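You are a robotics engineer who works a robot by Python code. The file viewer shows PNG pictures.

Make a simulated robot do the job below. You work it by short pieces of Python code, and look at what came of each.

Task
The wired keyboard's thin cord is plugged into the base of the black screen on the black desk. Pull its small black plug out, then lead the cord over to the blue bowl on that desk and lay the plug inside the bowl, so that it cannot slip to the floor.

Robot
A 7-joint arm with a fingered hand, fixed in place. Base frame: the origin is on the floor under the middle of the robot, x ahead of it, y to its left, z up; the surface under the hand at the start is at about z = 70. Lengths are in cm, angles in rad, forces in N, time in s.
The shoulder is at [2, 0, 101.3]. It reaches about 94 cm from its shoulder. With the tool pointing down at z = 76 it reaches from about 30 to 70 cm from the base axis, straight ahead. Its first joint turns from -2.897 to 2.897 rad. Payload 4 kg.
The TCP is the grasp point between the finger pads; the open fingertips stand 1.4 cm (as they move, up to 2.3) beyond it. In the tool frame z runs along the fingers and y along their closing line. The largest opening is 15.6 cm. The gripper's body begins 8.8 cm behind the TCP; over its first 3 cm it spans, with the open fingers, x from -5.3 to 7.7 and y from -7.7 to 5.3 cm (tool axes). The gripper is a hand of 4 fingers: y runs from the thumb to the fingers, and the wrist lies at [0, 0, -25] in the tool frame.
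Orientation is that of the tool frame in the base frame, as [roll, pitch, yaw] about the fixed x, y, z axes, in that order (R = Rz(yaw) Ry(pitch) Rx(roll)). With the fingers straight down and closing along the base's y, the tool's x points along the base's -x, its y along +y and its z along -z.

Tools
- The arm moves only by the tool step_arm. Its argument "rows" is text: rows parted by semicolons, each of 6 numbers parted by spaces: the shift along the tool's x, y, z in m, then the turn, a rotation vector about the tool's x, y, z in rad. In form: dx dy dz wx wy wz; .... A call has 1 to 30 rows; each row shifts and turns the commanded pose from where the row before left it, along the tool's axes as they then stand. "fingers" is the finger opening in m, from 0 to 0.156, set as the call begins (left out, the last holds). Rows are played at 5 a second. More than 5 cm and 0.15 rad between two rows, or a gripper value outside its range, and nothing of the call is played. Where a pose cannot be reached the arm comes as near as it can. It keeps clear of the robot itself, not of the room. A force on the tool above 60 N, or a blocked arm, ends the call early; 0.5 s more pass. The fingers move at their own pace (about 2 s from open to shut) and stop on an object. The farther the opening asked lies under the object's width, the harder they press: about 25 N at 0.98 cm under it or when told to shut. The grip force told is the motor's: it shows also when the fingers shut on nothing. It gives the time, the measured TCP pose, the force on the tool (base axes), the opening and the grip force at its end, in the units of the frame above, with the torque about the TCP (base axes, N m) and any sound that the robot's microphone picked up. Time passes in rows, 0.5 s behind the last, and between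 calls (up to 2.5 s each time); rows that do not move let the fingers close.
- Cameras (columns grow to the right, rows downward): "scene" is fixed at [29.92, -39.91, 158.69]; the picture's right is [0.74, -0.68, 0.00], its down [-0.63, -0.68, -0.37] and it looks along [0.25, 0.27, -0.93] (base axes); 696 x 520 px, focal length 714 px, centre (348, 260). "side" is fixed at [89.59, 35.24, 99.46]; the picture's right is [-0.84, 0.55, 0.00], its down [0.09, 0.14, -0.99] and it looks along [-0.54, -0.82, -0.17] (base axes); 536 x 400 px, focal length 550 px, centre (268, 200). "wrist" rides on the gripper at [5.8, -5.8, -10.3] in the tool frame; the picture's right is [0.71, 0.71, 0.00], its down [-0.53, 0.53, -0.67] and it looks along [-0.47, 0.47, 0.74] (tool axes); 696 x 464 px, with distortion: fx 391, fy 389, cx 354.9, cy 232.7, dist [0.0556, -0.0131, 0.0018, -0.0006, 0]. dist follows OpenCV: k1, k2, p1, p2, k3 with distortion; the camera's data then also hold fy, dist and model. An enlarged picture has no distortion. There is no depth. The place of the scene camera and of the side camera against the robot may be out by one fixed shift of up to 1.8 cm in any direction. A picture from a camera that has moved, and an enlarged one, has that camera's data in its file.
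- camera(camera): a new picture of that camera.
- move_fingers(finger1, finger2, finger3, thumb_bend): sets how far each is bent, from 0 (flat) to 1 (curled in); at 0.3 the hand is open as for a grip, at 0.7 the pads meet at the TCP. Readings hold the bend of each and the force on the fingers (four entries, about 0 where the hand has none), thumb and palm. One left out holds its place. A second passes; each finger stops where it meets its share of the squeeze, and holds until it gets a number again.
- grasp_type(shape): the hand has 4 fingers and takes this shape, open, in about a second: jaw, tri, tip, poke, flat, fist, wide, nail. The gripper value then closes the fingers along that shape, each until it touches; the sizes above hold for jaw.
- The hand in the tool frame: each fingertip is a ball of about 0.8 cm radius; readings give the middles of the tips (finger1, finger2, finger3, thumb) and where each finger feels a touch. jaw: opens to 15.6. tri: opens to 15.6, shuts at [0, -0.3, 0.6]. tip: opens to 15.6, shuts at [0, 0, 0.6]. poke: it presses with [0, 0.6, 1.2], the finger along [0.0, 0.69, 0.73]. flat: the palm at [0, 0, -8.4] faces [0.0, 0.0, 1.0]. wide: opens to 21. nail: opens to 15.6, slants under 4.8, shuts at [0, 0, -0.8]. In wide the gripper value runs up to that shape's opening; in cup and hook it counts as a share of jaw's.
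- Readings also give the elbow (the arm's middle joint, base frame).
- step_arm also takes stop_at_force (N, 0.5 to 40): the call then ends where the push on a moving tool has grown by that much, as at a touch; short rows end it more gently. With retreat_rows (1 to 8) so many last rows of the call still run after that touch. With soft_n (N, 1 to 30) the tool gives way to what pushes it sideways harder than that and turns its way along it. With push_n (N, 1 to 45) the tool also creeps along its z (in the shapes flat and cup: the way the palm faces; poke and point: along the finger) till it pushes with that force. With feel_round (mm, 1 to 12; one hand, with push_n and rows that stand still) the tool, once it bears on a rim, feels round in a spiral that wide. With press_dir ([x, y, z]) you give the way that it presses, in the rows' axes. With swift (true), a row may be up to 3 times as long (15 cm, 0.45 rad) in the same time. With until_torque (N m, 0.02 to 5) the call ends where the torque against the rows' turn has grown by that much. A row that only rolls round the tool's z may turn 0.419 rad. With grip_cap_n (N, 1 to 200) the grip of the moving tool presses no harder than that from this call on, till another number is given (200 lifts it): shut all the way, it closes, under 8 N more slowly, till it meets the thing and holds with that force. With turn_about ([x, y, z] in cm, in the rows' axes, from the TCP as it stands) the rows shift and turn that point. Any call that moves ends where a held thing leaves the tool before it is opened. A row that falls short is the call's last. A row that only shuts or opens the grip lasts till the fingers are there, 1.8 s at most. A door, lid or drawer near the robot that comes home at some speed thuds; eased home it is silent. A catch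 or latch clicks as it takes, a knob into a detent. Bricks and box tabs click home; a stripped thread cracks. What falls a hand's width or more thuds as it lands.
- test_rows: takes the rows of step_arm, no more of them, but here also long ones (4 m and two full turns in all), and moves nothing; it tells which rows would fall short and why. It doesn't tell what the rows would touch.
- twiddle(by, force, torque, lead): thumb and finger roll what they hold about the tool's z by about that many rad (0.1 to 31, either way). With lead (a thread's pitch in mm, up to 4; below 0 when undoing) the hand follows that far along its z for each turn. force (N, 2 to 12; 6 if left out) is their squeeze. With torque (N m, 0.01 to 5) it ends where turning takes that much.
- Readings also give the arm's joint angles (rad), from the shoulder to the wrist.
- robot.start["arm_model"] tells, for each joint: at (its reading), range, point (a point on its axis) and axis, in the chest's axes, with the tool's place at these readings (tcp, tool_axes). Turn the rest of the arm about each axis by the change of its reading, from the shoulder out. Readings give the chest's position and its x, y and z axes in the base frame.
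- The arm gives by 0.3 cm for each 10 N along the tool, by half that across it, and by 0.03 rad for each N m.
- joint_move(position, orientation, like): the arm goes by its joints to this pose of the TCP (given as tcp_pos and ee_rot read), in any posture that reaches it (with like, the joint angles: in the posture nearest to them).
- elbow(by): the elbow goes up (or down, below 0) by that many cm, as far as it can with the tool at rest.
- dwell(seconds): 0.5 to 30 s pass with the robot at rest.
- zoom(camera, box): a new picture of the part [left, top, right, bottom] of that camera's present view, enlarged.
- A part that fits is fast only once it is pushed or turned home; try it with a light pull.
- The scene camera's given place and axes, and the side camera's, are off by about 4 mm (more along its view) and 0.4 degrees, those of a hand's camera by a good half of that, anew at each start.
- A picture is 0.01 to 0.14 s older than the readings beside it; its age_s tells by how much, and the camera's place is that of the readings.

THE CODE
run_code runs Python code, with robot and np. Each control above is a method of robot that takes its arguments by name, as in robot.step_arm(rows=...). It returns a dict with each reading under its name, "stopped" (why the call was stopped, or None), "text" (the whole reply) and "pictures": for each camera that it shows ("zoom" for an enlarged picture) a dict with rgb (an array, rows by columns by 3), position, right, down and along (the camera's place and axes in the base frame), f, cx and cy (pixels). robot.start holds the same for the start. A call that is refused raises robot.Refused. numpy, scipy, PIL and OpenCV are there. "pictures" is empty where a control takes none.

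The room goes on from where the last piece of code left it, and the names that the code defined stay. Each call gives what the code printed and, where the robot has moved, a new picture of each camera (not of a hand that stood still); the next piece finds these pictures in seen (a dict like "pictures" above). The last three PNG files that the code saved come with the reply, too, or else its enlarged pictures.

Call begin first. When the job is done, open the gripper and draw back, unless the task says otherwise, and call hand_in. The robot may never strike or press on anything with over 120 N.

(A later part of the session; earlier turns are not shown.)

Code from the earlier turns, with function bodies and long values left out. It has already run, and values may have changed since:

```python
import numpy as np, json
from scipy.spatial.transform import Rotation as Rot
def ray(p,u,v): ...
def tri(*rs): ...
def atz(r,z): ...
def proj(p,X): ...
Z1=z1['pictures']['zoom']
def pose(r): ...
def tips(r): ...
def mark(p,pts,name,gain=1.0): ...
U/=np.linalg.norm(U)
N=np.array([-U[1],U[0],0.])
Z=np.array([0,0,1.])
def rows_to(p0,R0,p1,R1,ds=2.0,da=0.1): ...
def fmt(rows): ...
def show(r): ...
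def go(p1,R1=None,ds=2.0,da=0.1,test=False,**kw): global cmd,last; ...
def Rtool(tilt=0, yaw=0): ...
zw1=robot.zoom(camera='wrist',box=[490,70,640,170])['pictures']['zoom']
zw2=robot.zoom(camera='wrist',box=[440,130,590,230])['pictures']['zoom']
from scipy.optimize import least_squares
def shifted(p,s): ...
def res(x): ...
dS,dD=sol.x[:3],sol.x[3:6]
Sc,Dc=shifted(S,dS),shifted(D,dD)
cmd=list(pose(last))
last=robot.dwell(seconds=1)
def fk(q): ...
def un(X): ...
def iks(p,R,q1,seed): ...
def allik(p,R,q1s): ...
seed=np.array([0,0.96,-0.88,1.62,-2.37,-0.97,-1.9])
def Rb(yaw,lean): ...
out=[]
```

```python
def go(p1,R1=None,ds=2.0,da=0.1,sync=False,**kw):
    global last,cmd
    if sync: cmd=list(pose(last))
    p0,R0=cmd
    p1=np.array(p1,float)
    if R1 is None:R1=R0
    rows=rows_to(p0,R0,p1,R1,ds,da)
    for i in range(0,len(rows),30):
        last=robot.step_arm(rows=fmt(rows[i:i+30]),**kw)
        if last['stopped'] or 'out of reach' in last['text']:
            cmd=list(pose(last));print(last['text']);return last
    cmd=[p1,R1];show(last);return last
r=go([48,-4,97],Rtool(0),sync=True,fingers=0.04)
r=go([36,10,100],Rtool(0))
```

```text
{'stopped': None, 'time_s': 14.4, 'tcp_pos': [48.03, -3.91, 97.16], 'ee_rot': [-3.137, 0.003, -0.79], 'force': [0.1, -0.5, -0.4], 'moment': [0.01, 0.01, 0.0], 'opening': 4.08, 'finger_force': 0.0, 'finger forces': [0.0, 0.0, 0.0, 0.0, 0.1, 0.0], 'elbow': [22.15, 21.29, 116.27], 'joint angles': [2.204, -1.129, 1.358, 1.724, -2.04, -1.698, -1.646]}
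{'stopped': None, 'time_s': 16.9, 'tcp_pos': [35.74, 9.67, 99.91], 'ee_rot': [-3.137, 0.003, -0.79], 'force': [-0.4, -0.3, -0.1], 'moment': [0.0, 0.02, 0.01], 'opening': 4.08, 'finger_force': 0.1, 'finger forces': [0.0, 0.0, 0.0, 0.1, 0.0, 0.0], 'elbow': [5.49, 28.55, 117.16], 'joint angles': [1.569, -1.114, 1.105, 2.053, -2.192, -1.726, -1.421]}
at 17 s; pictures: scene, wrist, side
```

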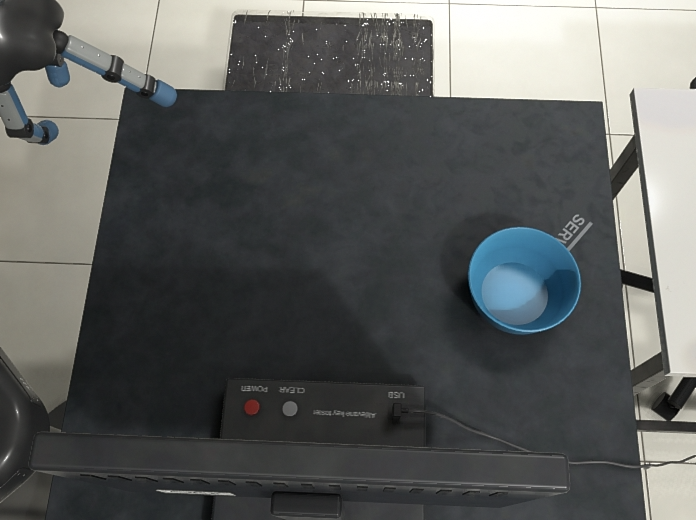

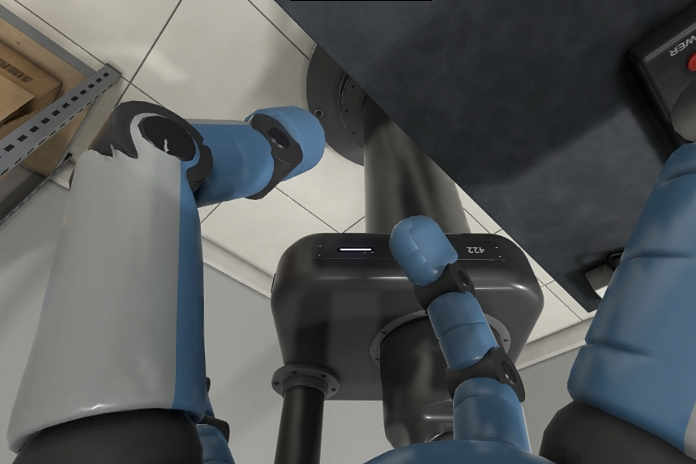

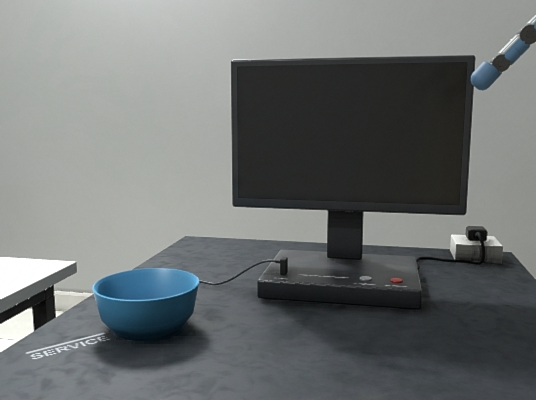

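```python
last=robot.elbow(by=12);show(last)
try:
    last=robot.joint_move(position=[36,10,100],orientation=list(Rot.from_matrix(Rtool(0)).as_euler('xyz')),like=[-1.9,0.55,-1.95,2.04,-2.6,-1.36,-1.0]);print(last['text'])
except robot.Refused as e: print('refused',e)
cmd=list(pose(last))
```

```text
{'stopped': None, 'time_s': 17.9, 'tcp_pos': [35.77, 9.67, 99.9], 'ee_rot': [-3.137, 0.005, -0.79], 'force': [0.0, -0.5, 0.2], 'moment': [-0.01, 0.0, -0.04], 'opening': 4.08, 'finger_force': 0.1, 'finger forces': [0.0, 0.1, 0.0, 0.0, 0.0, 0.0], 'elbow': [2.61, 25.1, 122.8], 'joint angles': [1.456, -0.902, 1.161, 2.051, -2.334, -1.566, -1.286]}
refused it found no way there; nothing moved
at 18 s; pictures: scene, wrist, side
```

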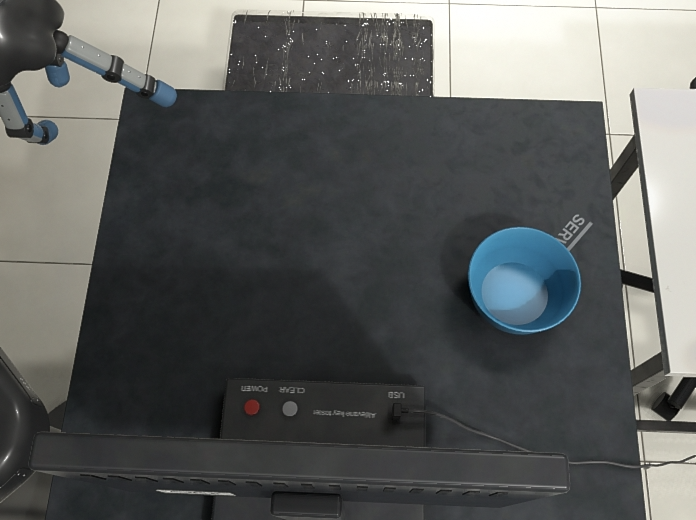

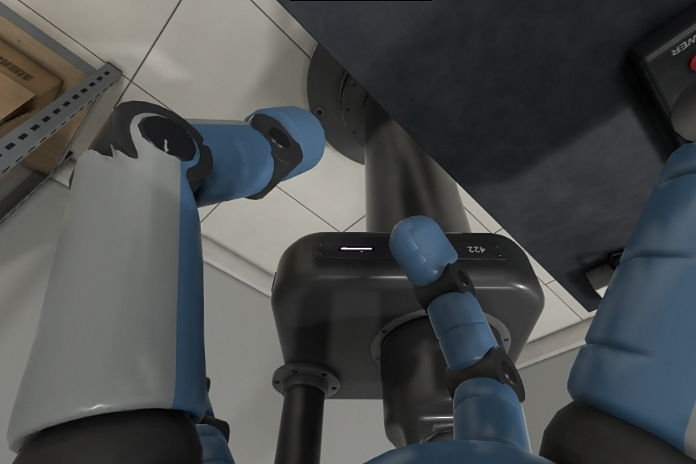

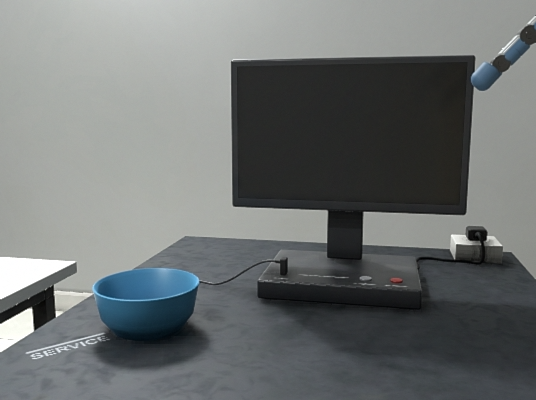

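```python
last=robot.elbow(by=10);print(last['text'])
qa=np.array(last['joint angles'])
cands=[]
for p in ([36,10,100],[38,8,98],[40,8,96],[42,4,96],[44,0,96]):
  p=np.array(p,float)
  for qb1 in np.arange(-2.3,0,0.15):
    qb,eb=iks(p,Rtool(0),qb1,np.array([qb1,0.7,-1.2,1.689,-2.361,-1.548,-1.5]))
    if eb<.1 and qb[1]>0:
        path=np.array([fk(qa+(qb-qa)*s)[0] for s in np.linspace(0,1,21)])
        cands.append((min(p[2],100)-path[:,2].min(),np.linalg.norm(path-p,axis=1).max(),p,qb,fk(qb)[2][3]))
cands.sort(key=lambda t:t[0])
for c in cands:print(c)
```

```text
time_s: 18.3
tcp_pos: [35.76, 9.67, 99.91]
ee_rot: [-3.137, 0.005, -0.789]
force: [0.2, 0.3, 0.1]
moment: [0.03, -0.01, 0.0]
opening: 4.08
finger_force: 0.0
shape: tip
bend: [0.01, 0.6, 0.0, 0.59]
finger forces: [0.1, 0.0, 0.0, 0.0, 0.0, 0.0]
fingertips: [[11.51, 0.03, -1.09], [0.04, 2.85, 0.53], [-11.48, -0.08, -1.11], [-0.01, -2.85, 0.55]]
joint angles: [1.454, -0.904, 1.161, 2.053, -2.334, -1.566, -1.286]
elbow: [2.6, 24.83, 122.32]
out of reach, approached as far as the arm can: row 1
chest position: [-0.03, -0.1, 101.37]
chest axes: [[1.0, 0.0, 0.0], [0.0, 1.0, 0.0], [0.0, 0.0, 1.0]]
(np.float64(0.07805266484103868), np.float64(22.858278632632164), array([44.,  0., 96.]), array([-1.1 ,  0.3 , -1.25,  1.9 , -2.83, -1.17, -1.04]), array([ 10.  ,   7.93, 132.08]))
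(np.float64(2.453966481912289), np.float64(18.210893314190372), array([38.,  8., 98.]), array([-1.85,  0.35, -1.82,  2.03, -2.79, -1.22, -0.89]), array([  2.66,  10.75, 132.26]))
(np.float64(3.2514945743641874), np.float64(20.864649295168913), array([42.,  4., 96.]), array([-1.4 ,  0.64, -1.65,  1.96, -2.48, -1.31, -1.24]), array([  8.9 ,  18.17, 127.69]))
(np.float64(3.495093007580664), np.float64(16.42235943296811), array([ 36.,  10., 100.]), array([-2.15,  0.31, -2.03,  2.04, -2.85, -1.26, -0.77]), array([  0.24,   8.77, 132.83]))
(np.float64(4.2580316800844), np.float64(15.655492333507613), array([ 36.,  10., 100.]), array([-2.  ,  0.43, -1.96,  2.04, -2.73, -1.3 , -0.89]), array([  0.05,  12.53, 131.53]))
(np.float64(4.434597874775164), np.float64(19.258026820144362), array([40.,  8., 96.]), array([-1.55,  0.72, -1.74,  2.  , -2.42, -1.35, -1.21]), array([  6.1 ,  20.82, 126.28]))
(np.float64(4.679965090747956), np.float64(17.159341564712008), array([38.,  8., 98.]), array([-1.7 ,  0.61, -1.83,  2.03, -2.54, -1.34, -1.12]), array([  3.26,  18.2 , 128.53]))
(np.float64(5.653428198401343), np.float64(14.820121923286779), array([ 36.,  10., 100.]), array([-1.85,  0.62, -1.94,  2.04, -2.56, -1.39, -1.05]), array([  0.45,  18.02, 128.64]))
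(np.float64(7.306382223392234), np.float64(16.60515016234906), array([38.,  8., 98.]), array([-1.55,  0.95, -1.91,  2.03, -2.26, -1.56, -1.36]), array([  6.04,  25.78, 121.14]))
(np.float64(7.685611054058398), np.float64(14.273649263301477), array([ 36.,  10., 100.]), array([-1.7 ,  0.87, -1.97,  2.04, -2.36, -1.54, -1.25]), array([  2.31,  24.25, 123.35]))
(np.float64(9.150263744155183), np.float64(14.042631683882046), array([ 36.,  10., 100.]), array([-1.55,  1.15, -2.04,  2.04, -2.17, -1.76, -1.42]), array([  5.91,  28.92, 116.22]))
at 18 s; pictures: scene, wrist, side
```

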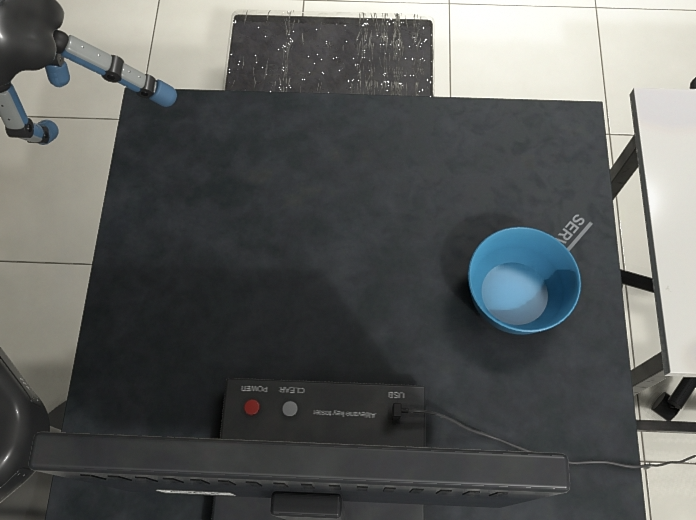

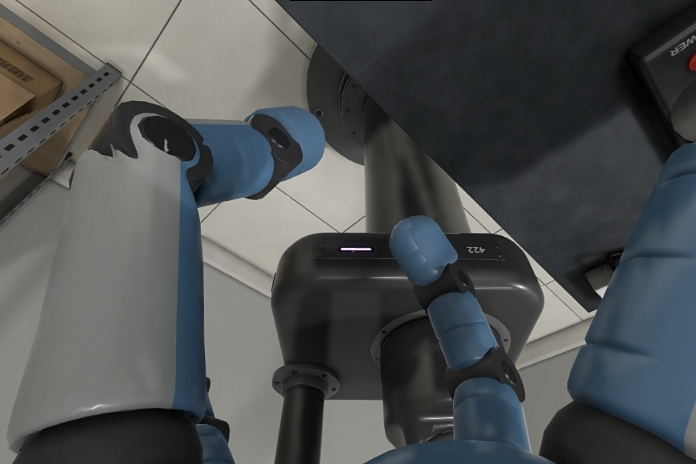

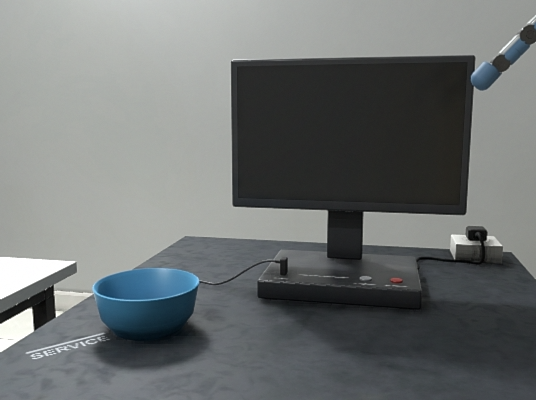

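```python
r=go([44,0,98],Rtool(0),sync=True)
last=robot.elbow(by=12);show(last)
qa=np.array(last['joint angles'])
cands=[]
for p in ([44,0,96],[46,0,94],[48,-2,94],[46,2,92],[50,-4,92]):
  p=np.array(p,float)
  for qb1 in np.arange(-1.6,0,0.1):
    qb,eb=iks(p,Rtool(0),qb1,np.array([qb1,0.7,-1.2,1.689,-2.361,-1.548,-1.5]))
    if eb<.1 and qb[1]>0:
        path=np.array([fk(qa+(qb-qa)*s)[0] for s in np.linspace(0,1,21)])
        cands.append((round(min(p[2],98)-path[:,2].min(),1),round(np.linalg.norm(path-p,axis=1).max(),1),p,qb,fk(qb)[2][3],round(min(un(x)[1] for x in path),1)))
cands.sort(key=lambda t:t[0])
for c in cands:print(c)
```

```text
{'stopped': None, 'time_s': 20.5, 'tcp_pos': [44.01, 0.24, 98.12], 'ee_rot': [3.138, -0.001, -0.796], 'force': [-0.7, 1.1, 0.0], 'moment': [0.06, 0.0, -0.04], 'opening': 4.08, 'finger_force': 0.1, 'finger forces': [0.1, 0.1, 0.0, 0.0, 0.1, 0.0], 'elbow': [12.99, 19.89, 124.99], 'joint angles': [1.918, -0.777, 1.445, 1.859, -2.368, -1.452, -1.414]}
{'stopped': None, 'time_s': 22.0, 'tcp_pos': [43.98, 0.23, 98.1], 'ee_rot': [3.136, 0.0, -0.797], 'force': [0.3, -0.3, 0.7], 'moment': [0.03, 0.01, -0.02], 'opening': 4.08, 'finger_force': 0.1, 'finger forces': [0.1, 0.0, 0.0, 0.1, 0.0, 0.0], 'elbow': [9.65, 8.72, 132.0], 'joint angles': [1.965, -0.311, 1.798, 1.859, -2.826, -1.23, -1.038]}
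(np.float64(0.0), np.float64(13.1), array([46.,  2., 92.]), array([-0.8 ,  0.32, -0.87,  1.88, -2.86, -1.07, -0.96]), array([ 12.76,   7.01, 131.46]), np.float64(31.1))
(np.float64(0.0), np.float64(15.2), array([50., -4., 92.]), array([-0.5 ,  0.42, -0.72,  1.72, -2.84, -1.11, -1.09]), array([ 17.04,   5.43, 129.91]), np.float64(31.1))
(np.float64(0.2), np.float64(12.5), array([48., -2., 94.]), array([-0.7 ,  0.37, -0.89,  1.78, -2.83, -1.14, -1.06]), array([ 14.46,   6.72, 130.87]), np.float64(31.1))
(np.float64(0.3), np.float64(15.3), array([50., -4., 92.]), array([-0.6 ,  0.46, -0.86,  1.72, -2.76, -1.13, -1.14]), array([ 17.36,   7.11, 129.37]), np.float64(31.1))
(np.float64(0.4), np.float64(13.1), array([46.,  2., 92.]), array([-0.9 ,  0.36, -1.  ,  1.88, -2.8 , -1.08, -1.01]), array([ 12.8 ,   8.59, 131.03]), np.float64(31.1))
(np.float64(0.5), np.float64(11.5), array([46.,  0., 94.]), array([-0.9 ,  0.34, -1.05,  1.86, -2.81, -1.13, -1.04]), array([ 12.44,   7.96, 131.33]), np.float64(31.1))
(np.float64(0.9), np.float64(12.5), array([48., -2., 94.]), array([-0.8 ,  0.42, -1.03,  1.78, -2.75, -1.17, -1.13]), array([ 14.78,   8.59, 130.24]), np.float64(31.1))
(np.float64(1.0), np.float64(15.3), array([50., -4., 92.]), array([-0.7 ,  0.53, -1.  ,  1.72, -2.66, -1.16, -1.22]), array([ 17.83,   9.23, 128.48]), np.float64(31.1))
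(np.float64(1.1), np.float64(9.5), array([44.,  0., 96.]), array([-1.1 ,  0.3 , -1.25,  1.9 , -2.83, -1.17, -1.04]), array([ 10.  ,   7.93, 132.08]), np.float64(31.0))
(np.float64(1.3), np.float64(13.0), array([46.,  2., 92.]), array([-1.  ,  0.43, -1.14,  1.88, -2.7 , -1.11, -1.09]), array([ 13.  ,  10.87, 130.2 ]), np.float64(31.1))
(np.float64(1.6), np.float64(11.4), array([46.,  0., 94.]), array([-1.  ,  0.42, -1.2 ,  1.86, -2.71, -1.16, -1.12]), array([ 12.79,  10.4 , 130.45]), np.float64(31.1))
(np.float64(2.2), np.float64(12.4), array([48., -2., 94.]), array([-0.9 ,  0.51, -1.19,  1.78, -2.63, -1.21, -1.21]), array([ 15.37,  11.29, 129.02]), np.float64(31.1))
(np.float64(2.6), np.float64(15.3), array([50., -4., 92.]), array([-0.8 ,  0.63, -1.18,  1.72, -2.52, -1.22, -1.31]), array([ 18.63,  12.2 , 126.78]), np.float64(31.1))
(np.float64(3.3), np.float64(12.9), array([46.,  2., 92.]), array([-1.1 ,  0.57, -1.32,  1.88, -2.54, -1.18, -1.21]), array([ 13.53,  14.71, 128.23]), np.float64(31.1))
(np.float64(3.8), np.float64(9.0), array([44.,  0., 96.]), array([-1.2 ,  0.47, -1.45,  1.9 , -2.65, -1.23, -1.19]), array([ 10.88,  12.65, 130.21]), np.float64(30.4))
(np.float64(4.5), np.float64(11.2), array([46.,  0., 94.]), array([-1.1 ,  0.6 , -1.41,  1.86, -2.51, -1.25, -1.28]), array([ 13.86,  15.22, 127.8 ]), np.float64(31.1))
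(np.float64(5.9), np.float64(12.2), array([48., -2., 94.]), array([-1.  ,  0.74, -1.44,  1.78, -2.39, -1.33, -1.39]), array([ 17.12,  16.72, 125.1 ]), np.float64(30.3))
(np.float64(6.9), np.float64(15.2), array([50., -4., 92.]), array([-0.9 ,  0.91, -1.47,  1.72, -2.22, -1.4 , -1.51]), array([ 20.99,  17.98, 121.07]), np.float64(29.2))
at 22 s; pictures: scene, wrist, side
```

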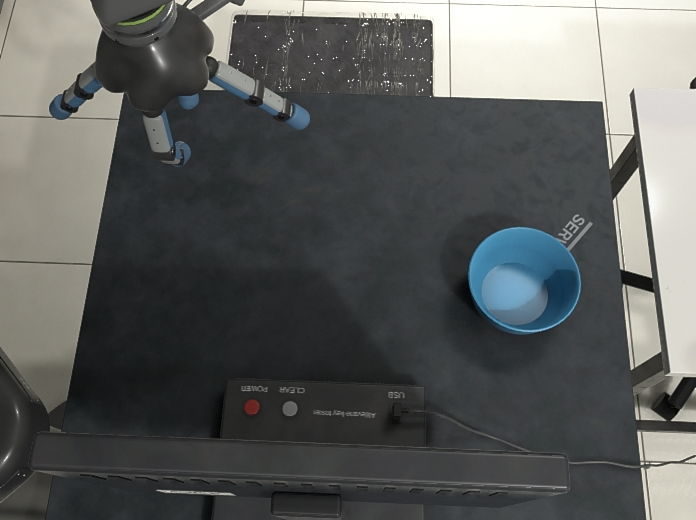

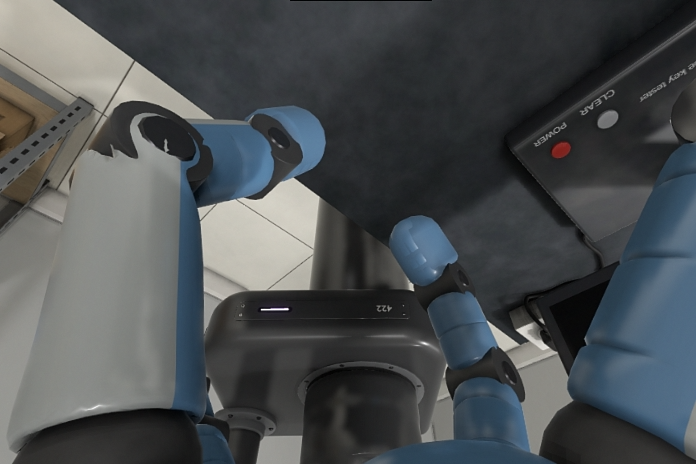

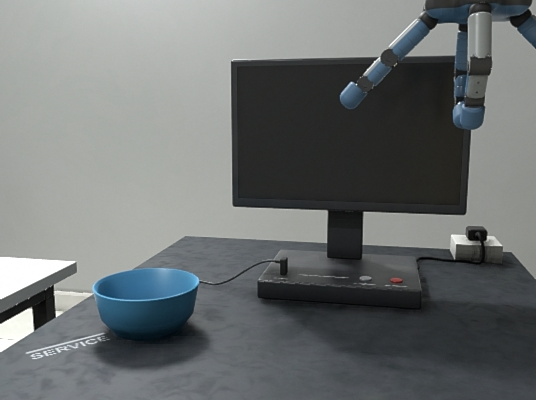

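```python
eul=list(Rot.from_matrix(Rtool(0)).as_euler('xyz'))
for p,like in (([48,-2,94],[-0.8,0.42,-1.03,1.78,-2.75,-1.17,-1.13]),([46,0,94],[-1.0,0.42,-1.2,1.86,-2.71,-1.16,-1.12]),([50,-4,92],[-0.6,0.46,-0.86,1.72,-2.76,-1.13,-1.14])):
    try:
        last=robot.joint_move(position=p,orientation=eul,like=like);print(last['text']);break
    except robot.Refused as e: print('refused',e)
cmd=list(pose(last))
```

```text
time_s: 28.9
tcp_pos: [48.1, -2.03, 93.92]
ee_rot: [3.139, -0.002, -0.793]
force: [0.2, 0.2, 0.2]
moment: [0.0, 0.02, 0.0]
opening: 4.08
finger_force: 0.0
shape: tip
bend: [0.01, 0.6, 0.01, 0.59]
finger forces: [0.1, 0.1, 0.1, 0.1, 0.1, 0.1]
fingertips: [[11.51, 0.03, -1.09], [0.04, 2.85, 0.53], [-11.48, -0.08, -1.11], [-0.01, -2.85, 0.55]]
joint angles: [-0.798, 0.421, -1.023, 1.778, -2.758, -1.164, -1.121]
elbow: [15.08, 8.46, 130.18]
chest position: [-0.03, -0.1, 101.37]
chest axes: [[1.0, 0.0, 0.0], [0.0, 1.0, 0.0], [0.0, 0.0, 1.0]]
at 29 s; pictures: scene, wrist, side
```

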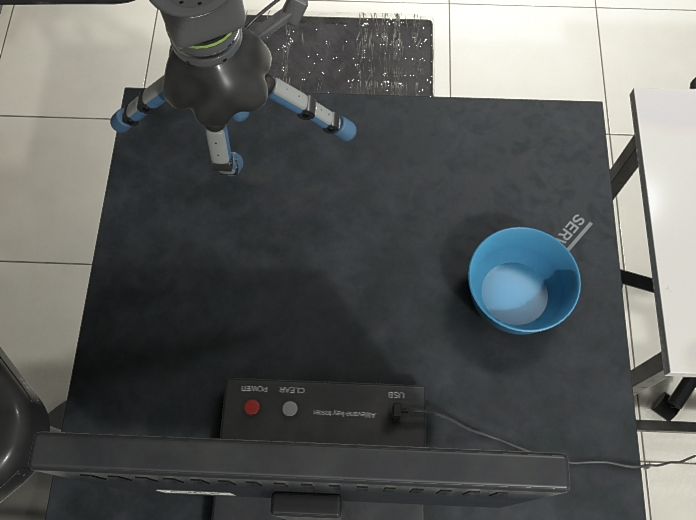

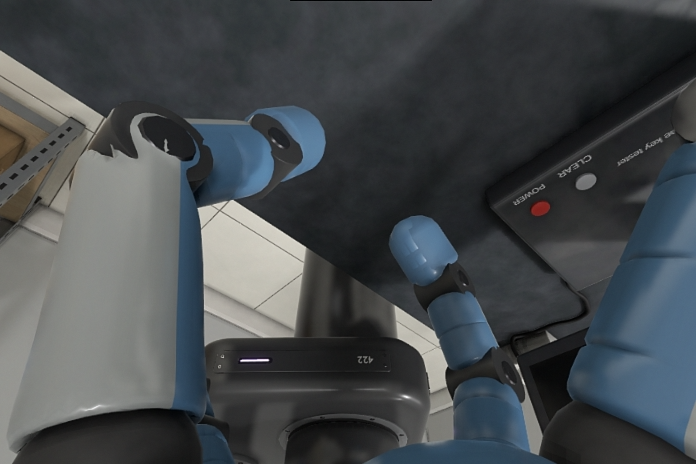

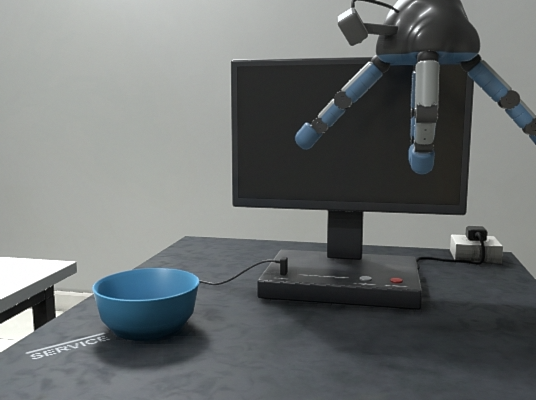

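```python
last=robot.elbow(by=-5);show(last)
r=go([58,-20,92],Rtool(0,0.6))
r=go([60,-22,92],Rtool(0,1.15),fingers=0.13)
last=robot.dwell(seconds=1)
```

```text
{'stopped': None, 'time_s': 30.2, 'tcp_pos': [48.11, -2.02, 93.92], 'ee_rot': [3.139, -0.002, -0.793], 'force': [0.3, 0.0, -0.4], 'moment': [-0.02, 0.0, 0.01], 'opening': 4.08, 'finger_force': 0.2, 'finger forces': [0.0, 0.0, 0.0, 0.0, 0.1, 0.1], 'elbow': [16.71, 16.44, 125.47], 'joint angles': [-0.998, 0.719, -1.422, 1.778, -2.407, -1.318, -1.375]}
{'stopped': None, 'time_s': 32.9, 'tcp_pos': [57.79, -20.19, 91.73], 'ee_rot': [-3.139, 0.004, -0.199], 'force': [-0.2, 0.1, -0.2], 'moment': [0.01, -0.03, 0.0], 'opening': 4.08, 'finger_force': 0.1, 'finger forces': [0.0, 0.1, 0.0, 0.1, 0.1, 0.0], 'elbow': [29.06, 2.55, 119.52], 'joint angles': [-0.208, 0.925, -1.045, 1.189, -2.368, -1.428, -2.112]}
{'stopped': None, 'time_s': 34.6, 'tcp_pos': [59.75, -21.98, 91.98], 'ee_rot': [-3.135, 0.001, 0.351], 'force': [0.0, 0.9, 0.2], 'moment': [0.03, 0.04, -0.02], 'opening': 12.86, 'finger_force': 0.1, 'finger forces': [0.0, 0.1, 0.0, 0.0, 0.0, 0.0], 'elbow': [30.11, -0.9, 118.37], 'joint angles': [-0.073, 0.955, -0.929, 1.019, -2.421, -1.461, -2.606]}
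at 36 s; pictures: scene, wrist, side
```

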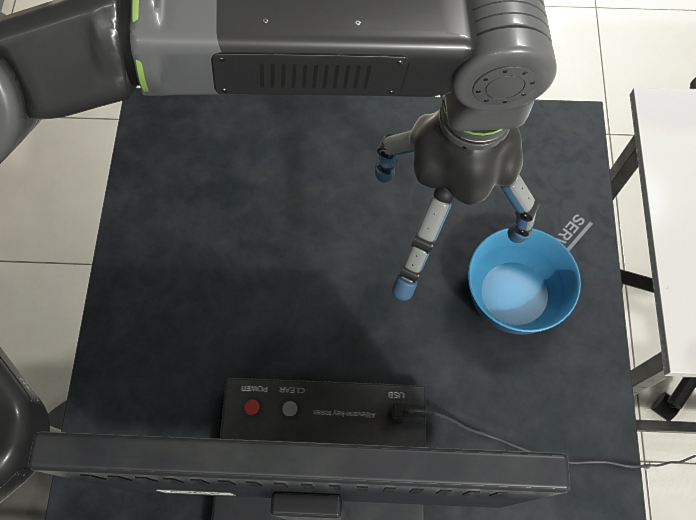

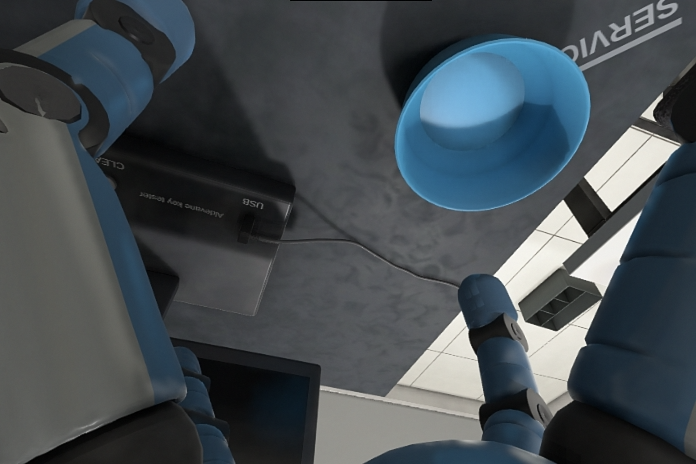

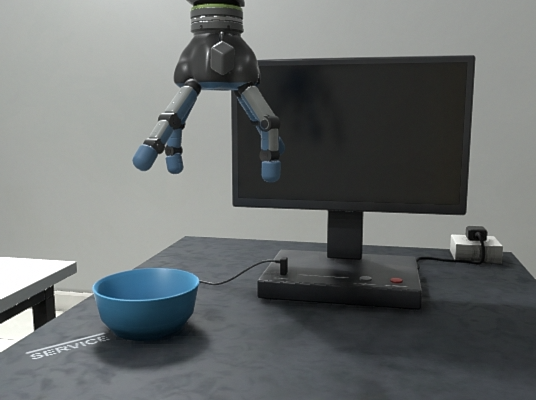

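```python
W3=seen['wrist']
r=go([72,-28,98],Rb(1.15,0.5))
last=robot.dwell(seconds=0.5)
```

```text
{'stopped': None, 'time_s': 37.8, 'tcp_pos': [72.0, -27.79, 97.8], 'ee_rot': [2.771, -0.34, 0.418], 'force': [-0.1, 0.9, -0.1], 'moment': [0.02, 0.02, -0.02], 'opening': 12.89, 'finger_force': 0.1, 'finger forces': [0.0, 0.0, 0.0, 0.0, 0.0, 0.0], 'elbow': [30.54, -3.02, 117.31], 'joint angles': [0.003, 0.995, -0.932, 0.833, -2.3, -1.082, -2.588]}
at 38 s; pictures: scene, wrist, side
```

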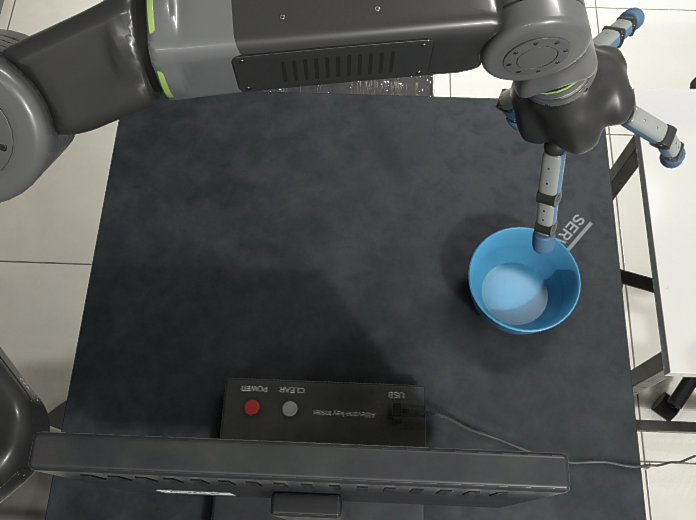

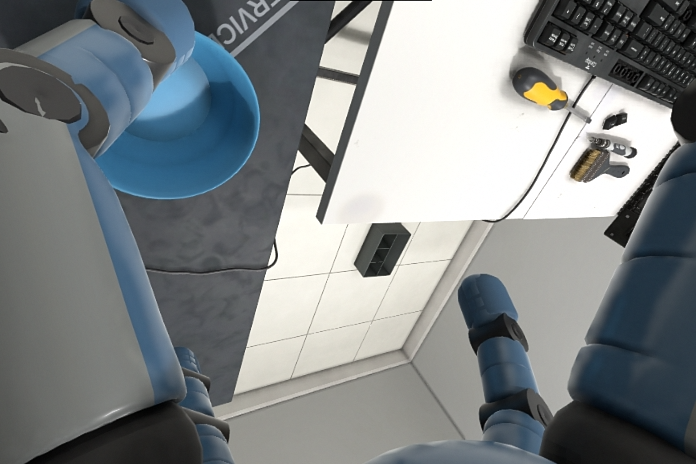

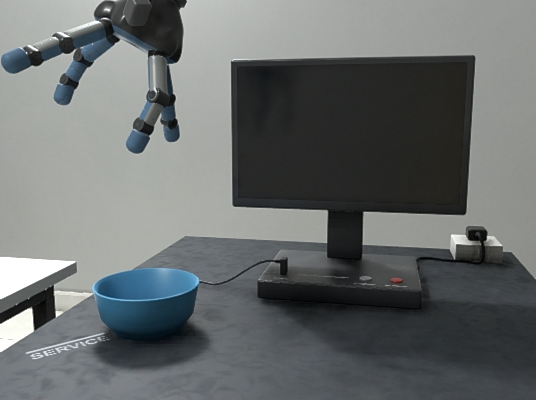

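```python
W4=seen['wrist']
zk=robot.zoom(camera='wrist',box=[230,0,696,310])['pictures']['zoom']
# bowl rim fit
obsr=[(W3,[(396,150),(420,194),(470,211),(530,193),(575,150),(590,105),(572,60),(520,38),(460,50),(415,90)]),(W4,[(259,115),(245,160),(205,192),(160,199),(120,189),(240,65)]),(Sc,[(469,277),(580,283),(523,227),(526,333)])]
def f(x):
    return [np.linalg.norm(atz(ray(p,*q),x[2])[:2]-x[:2])-x[3] for p,qs in obsr for q in qs]
s=least_squares(f,[66,-32,76,6.8]);print(s.x,np.abs(s.fun).max());BOWL=s.x
r=go([58,-21,92],Rtool(0,0.6),fingers=0.04)
TILT=0.06
PL=np.array([43.55,-32.55,75.7])
r=go(PL+N*8+Z*9,Rtool(TILT));print(un(r['elbow']))
```

```text
[ 66.19 -31.48  75.61   6.83] 0.16806264182980435
{'stopped': None, 'time_s': 40.6, 'tcp_pos': [57.83, -20.9, 92.19], 'ee_rot': [-3.134, -0.001, -0.199], 'force': [0.3, -0.7, 0.3], 'moment': [0.03, 0.0, 0.01], 'opening': 3.92, 'finger_force': 0.1, 'finger forces': [0.0, 0.0, 0.1, 0.0, 0.0, 0.1], 'elbow': [29.19, 1.69, 119.34], 'joint angles': [-0.188, 0.93, -1.052, 1.166, -2.356, -1.443, -2.121]}
{'stopped': None, 'time_s': 42.5, 'tcp_pos': [49.11, -26.89, 84.33], 'ee_rot': [3.079, 0.001, -0.795], 'force': [0.4, -0.4, -0.5], 'moment': [-0.02, 0.01, -0.03], 'opening': 3.96, 'finger_force': 0.1, 'finger forces': [0.1, 0.0, 0.0, 0.0, 0.1, 0.1], 'elbow': [29.65, 3.13, 118.55], 'joint angles': [-0.237, 0.97, -1.148, 1.517, -2.292, -1.243, -1.796]}
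[-45.42  22.99 118.55]
at 43 s; pictures: scene, wrist, side, 044_zoom.png
```

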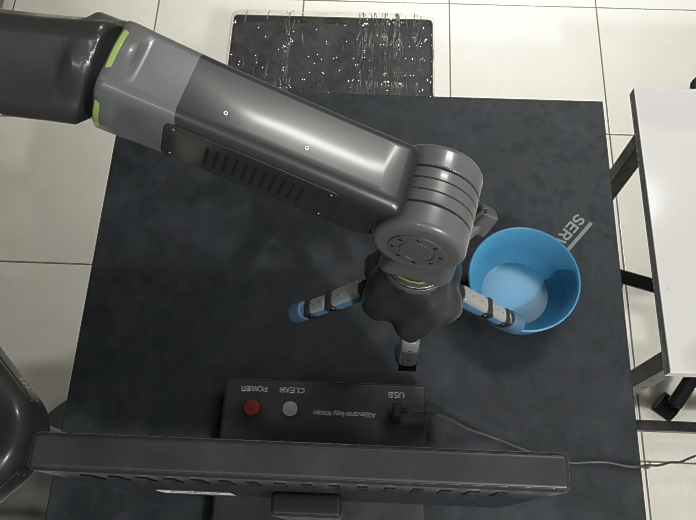

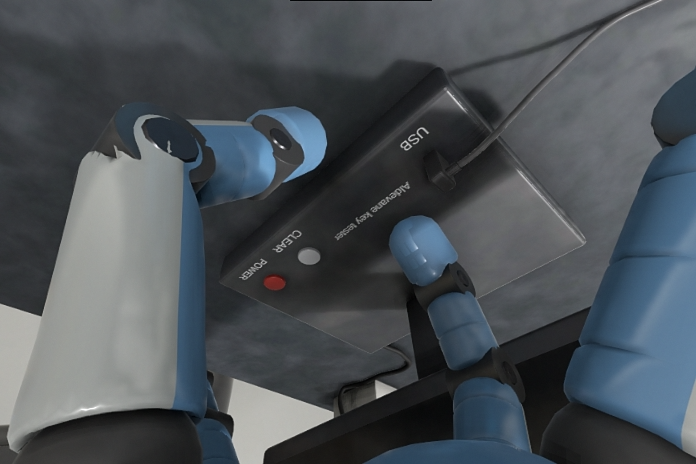

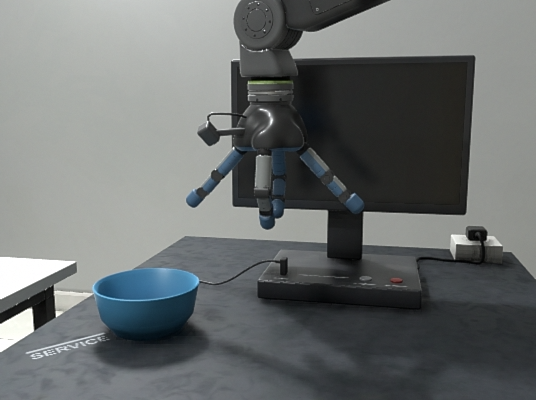

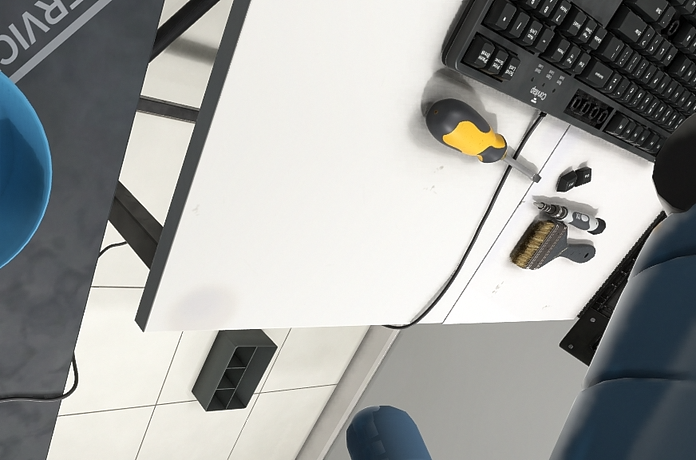

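```python
zw3=robot.zoom(camera='wrist',box=[380,110,500,190])['pictures']['zoom']
r=go(PL+N*3+Z*4,Rtool(TILT),sync=True,ds=1,stop_at_force=5);print(un(r['elbow']))
last=robot.dwell(seconds=0.5)
W5=robot.camera(camera='wrist')['pictures']['wrist'];c=proj(W5,PL);print(c)
zw4=robot.zoom(camera='wrist',box=[int(c[0]-75),int(c[1]-55),int(c[0]+75),int(c[1]+45)])['pictures']['zoom']
mark(zw3,[PL],'a.png',1.6);mark(zw4,[PL],'b.png',1.6)
```

```text
{'stopped': None, 'time_s': 45.7, 'tcp_pos': [45.74, -30.53, 79.83], 'ee_rot': [3.088, -0.001, -0.797], 'force': [-0.2, 0.6, -0.8], 'moment': [0.01, 0.02, -0.01], 'opening': 3.96, 'finger_force': 0.0, 'finger forces': [0.0, 0.0, 0.0, 0.0, 0.1, 0.0], 'elbow': [30.62, 1.08, 117.84], 'joint angles': [-0.145, 1.0, -1.091, 1.595, -2.243, -1.14, -1.927]}
[-43.28  22.25 117.84]
[397.42 184.43]
at 46 s; pictures: scene, wrist, side, a.png, b.png
```

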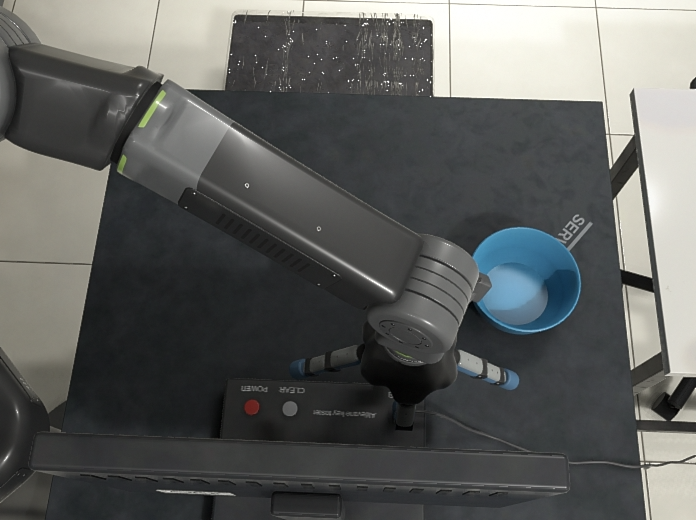

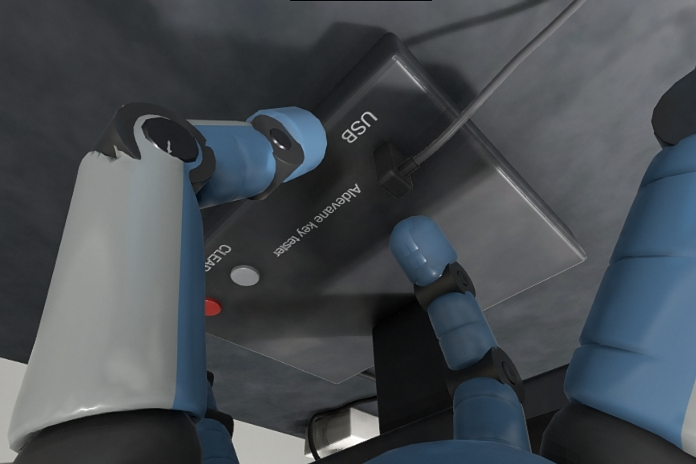

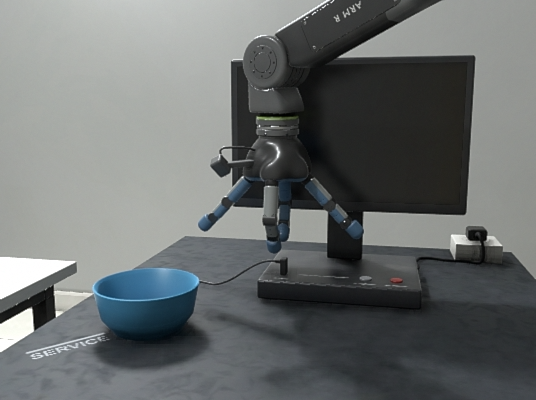

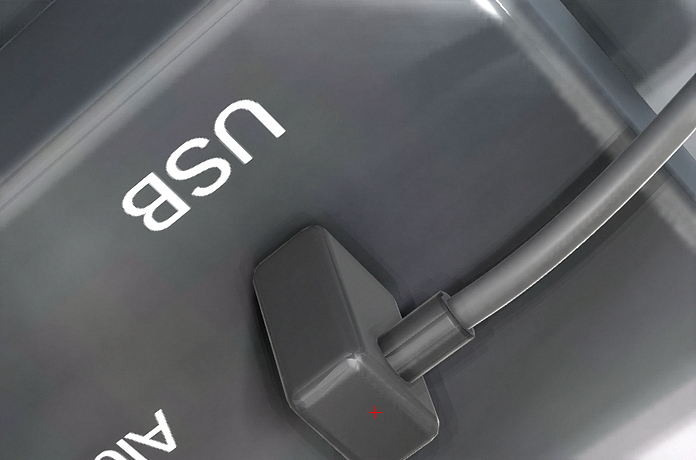

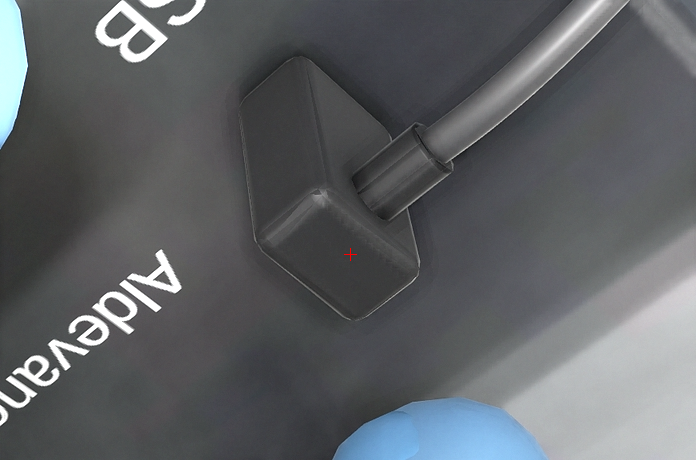

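```python
X,e=tri(ray(zw1,308,354),ray(zw2,321,367),ray(zw3,367,415),ray(zw4,338,256),ray(shifted(Z1,dS),283,236));print(X,e)
print(atz(ray(zw4,338,256),75.7),[np.array([(atz(ray(zw4,*c),75.7)-PL)@a for a in (U,N)]) for c in [(258,243),(320,193),(420,268),(355,320)]])
PL=np.array([*((X[:2]+atz(ray(zw4,338,256),75.7)[:2])/2),75.7]);print(PL)
r=go(PL+Z*2.2,Rtool(TILT),sync=True,ds=0.7,stop_at_force=4,fingers=0.035);print(un(r['elbow']))
last=robot.dwell(seconds=0.5);show(last);print(tips(last))
zw5=robot.zoom(camera='wrist',box=[260,90,470,270])['pictures']['zoom'];mark(zw5,[PL]+tips(last),'a.png',1.4)
zs=robot.zoom(camera='side',box=[230,215,340,297])['pictures']['zoom'];mark(shifted(zs,dD),[PL]+tips(last),'b.png',1.3)
```

```text
[ 43.56 -32.49  75.73] [0.08, 0.12, 0.03, 0.06, 0.03]
[ 43.54 -32.43  75.7 ] [array([-0.53,  0.76]), array([0.27, 0.76]), array([ 0.36, -0.62]), array([-0.5 , -0.65])]
[ 43.55 -32.46  75.7 ]
{'stopped': None, 'time_s': 48.2, 'tcp_pos': [43.56, -32.34, 78.0], 'ee_rot': [3.08, 0.002, -0.794], 'force': [-0.2, 0.2, -0.2], 'moment': [-0.02, 0.0, 0.02], 'opening': 3.53, 'finger_force': 0.0, 'finger forces': [0.0, 0.0, 0.1, 0.0, 0.1, 0.0], 'elbow': [30.62, -0.58, 116.96], 'joint angles': [-0.101, 1.014, -1.07, 1.628, -2.227, -1.093, -1.99]}
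[-42.1   21.09 116.96]
{'stopped': None, 'time_s': 48.7, 'tcp_pos': [43.56, -32.33, 78.01], 'ee_rot': [3.08, 0.002, -0.794], 'force': [-0.1, -0.3, 0.3], 'moment': [0.0, 0.0, 0.0], 'opening': 3.53, 'finger_force': 0.1, 'finger forces': [0.1, 0.0, 0.0, 0.0, 0.0, 0.0], 'elbow': [30.62, -0.58, 116.96], 'joint angles': [-0.101, 1.014, -1.072, 1.628, -2.227, -1.093, -1.99]}
[array([ 51.28, -40.1 ,  78.75]), array([ 41.76, -34.13,  77.62]), array([ 35.93, -24.48,  78.83]), array([ 45.34, -30.55,  77.33])]
at 49 s; pictures: scene, wrist, side, a.png, b.png
```

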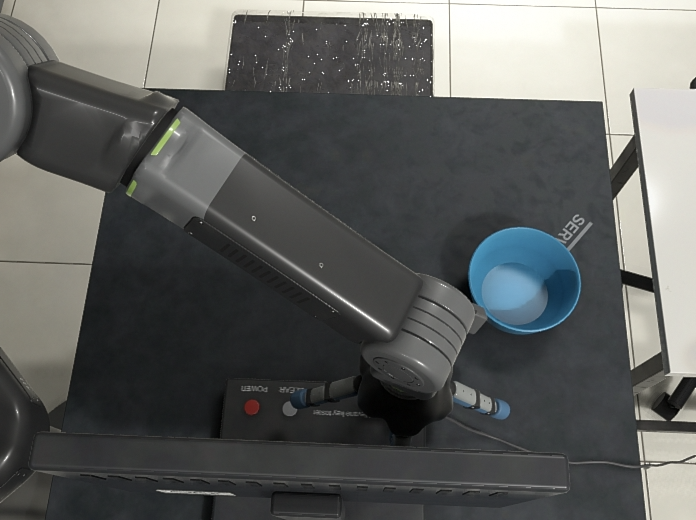

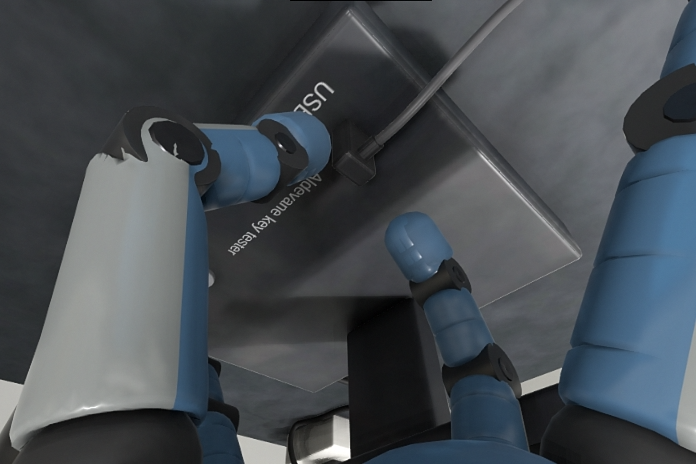

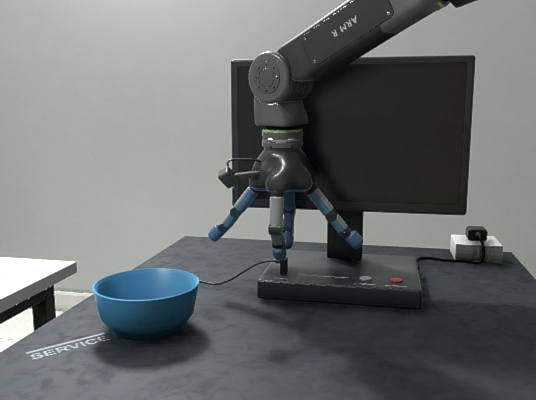

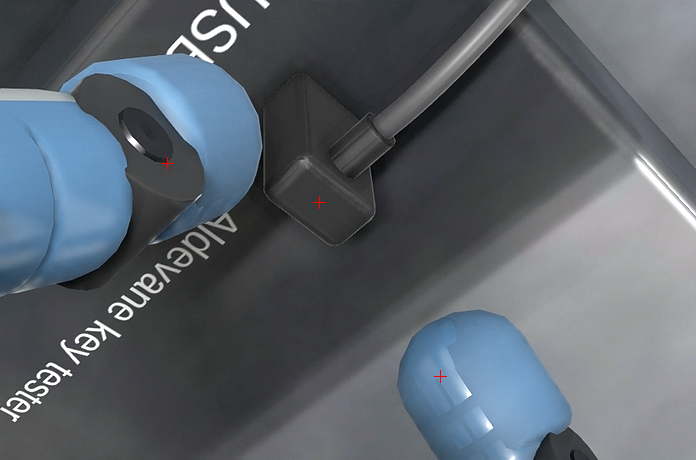

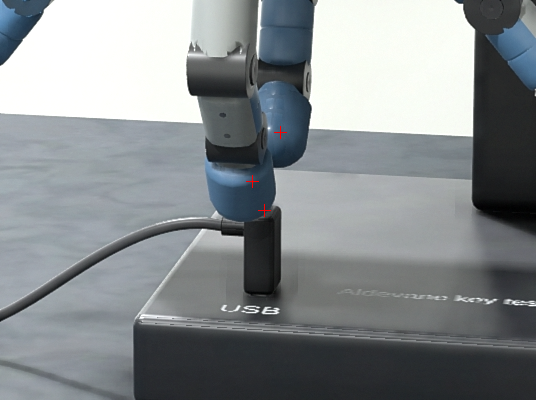

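```python
def nudge(d,**kw):
    return go(cmd[0]+np.array(d,float),**kw)
tgt=PL+np.array([0,0,-0.45])+N*0.03
r=nudge(tgt-np.array(last['tcp_pos']),ds=0.5,stop_at_force=3)
last=robot.dwell(seconds=0.5);show(last);print(tips(last))
def looks(box=(260,90,470,270),sbox=(230,215,340,297)):
    a=robot.zoom(camera='wrist',box=list(box))['pictures']['zoom'];mark(a,[],'a.png',1.4)
    b=robot.zoom(camera='side',box=list(sbox))['pictures']['zoom'];mark(b,[],'b.png',1.3)
    return a,b
_=looks()
```

```text
{'stopped': None, 'time_s': 50.4, 'tcp_pos': [43.51, -32.35, 75.31], 'ee_rot': [3.079, 0.001, -0.794], 'force': [0.3, -0.2, 0.5], 'moment': [-0.02, 0.02, -0.04], 'opening': 3.53, 'finger_force': 0.1, 'finger forces': [0.0, 0.0, 0.0, 0.0, 0.0, 0.1], 'elbow': [31.4, -0.45, 115.71], 'joint angles': [-0.091, 1.061, -1.047, 1.632, -2.18, -1.059, -2.011]}
{'stopped': None, 'time_s': 50.9, 'tcp_pos': [43.52, -32.35, 75.32], 'ee_rot': [3.081, 0.0, -0.794], 'force': [-0.4, -0.1, -0.7], 'moment': [-0.01, -0.02, 0.04], 'opening': 3.53, 'finger_force': 0.1, 'finger forces': [0.0, 0.0, 0.1, 0.0, 0.1, 0.0], 'elbow': [31.4, -0.45, 115.71], 'joint angles': [-0.091, 1.061, -1.047, 1.632, -2.18, -1.059, -2.011]}
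[array([ 51.64, -40.43,  76.44]), array([ 41.72, -34.15,  74.92]), array([ 35.87, -24.51,  75.93]), array([ 45.31, -30.57,  74.65])]
at 51 s; pictures: scene, wrist, side, a.png, b.png
```

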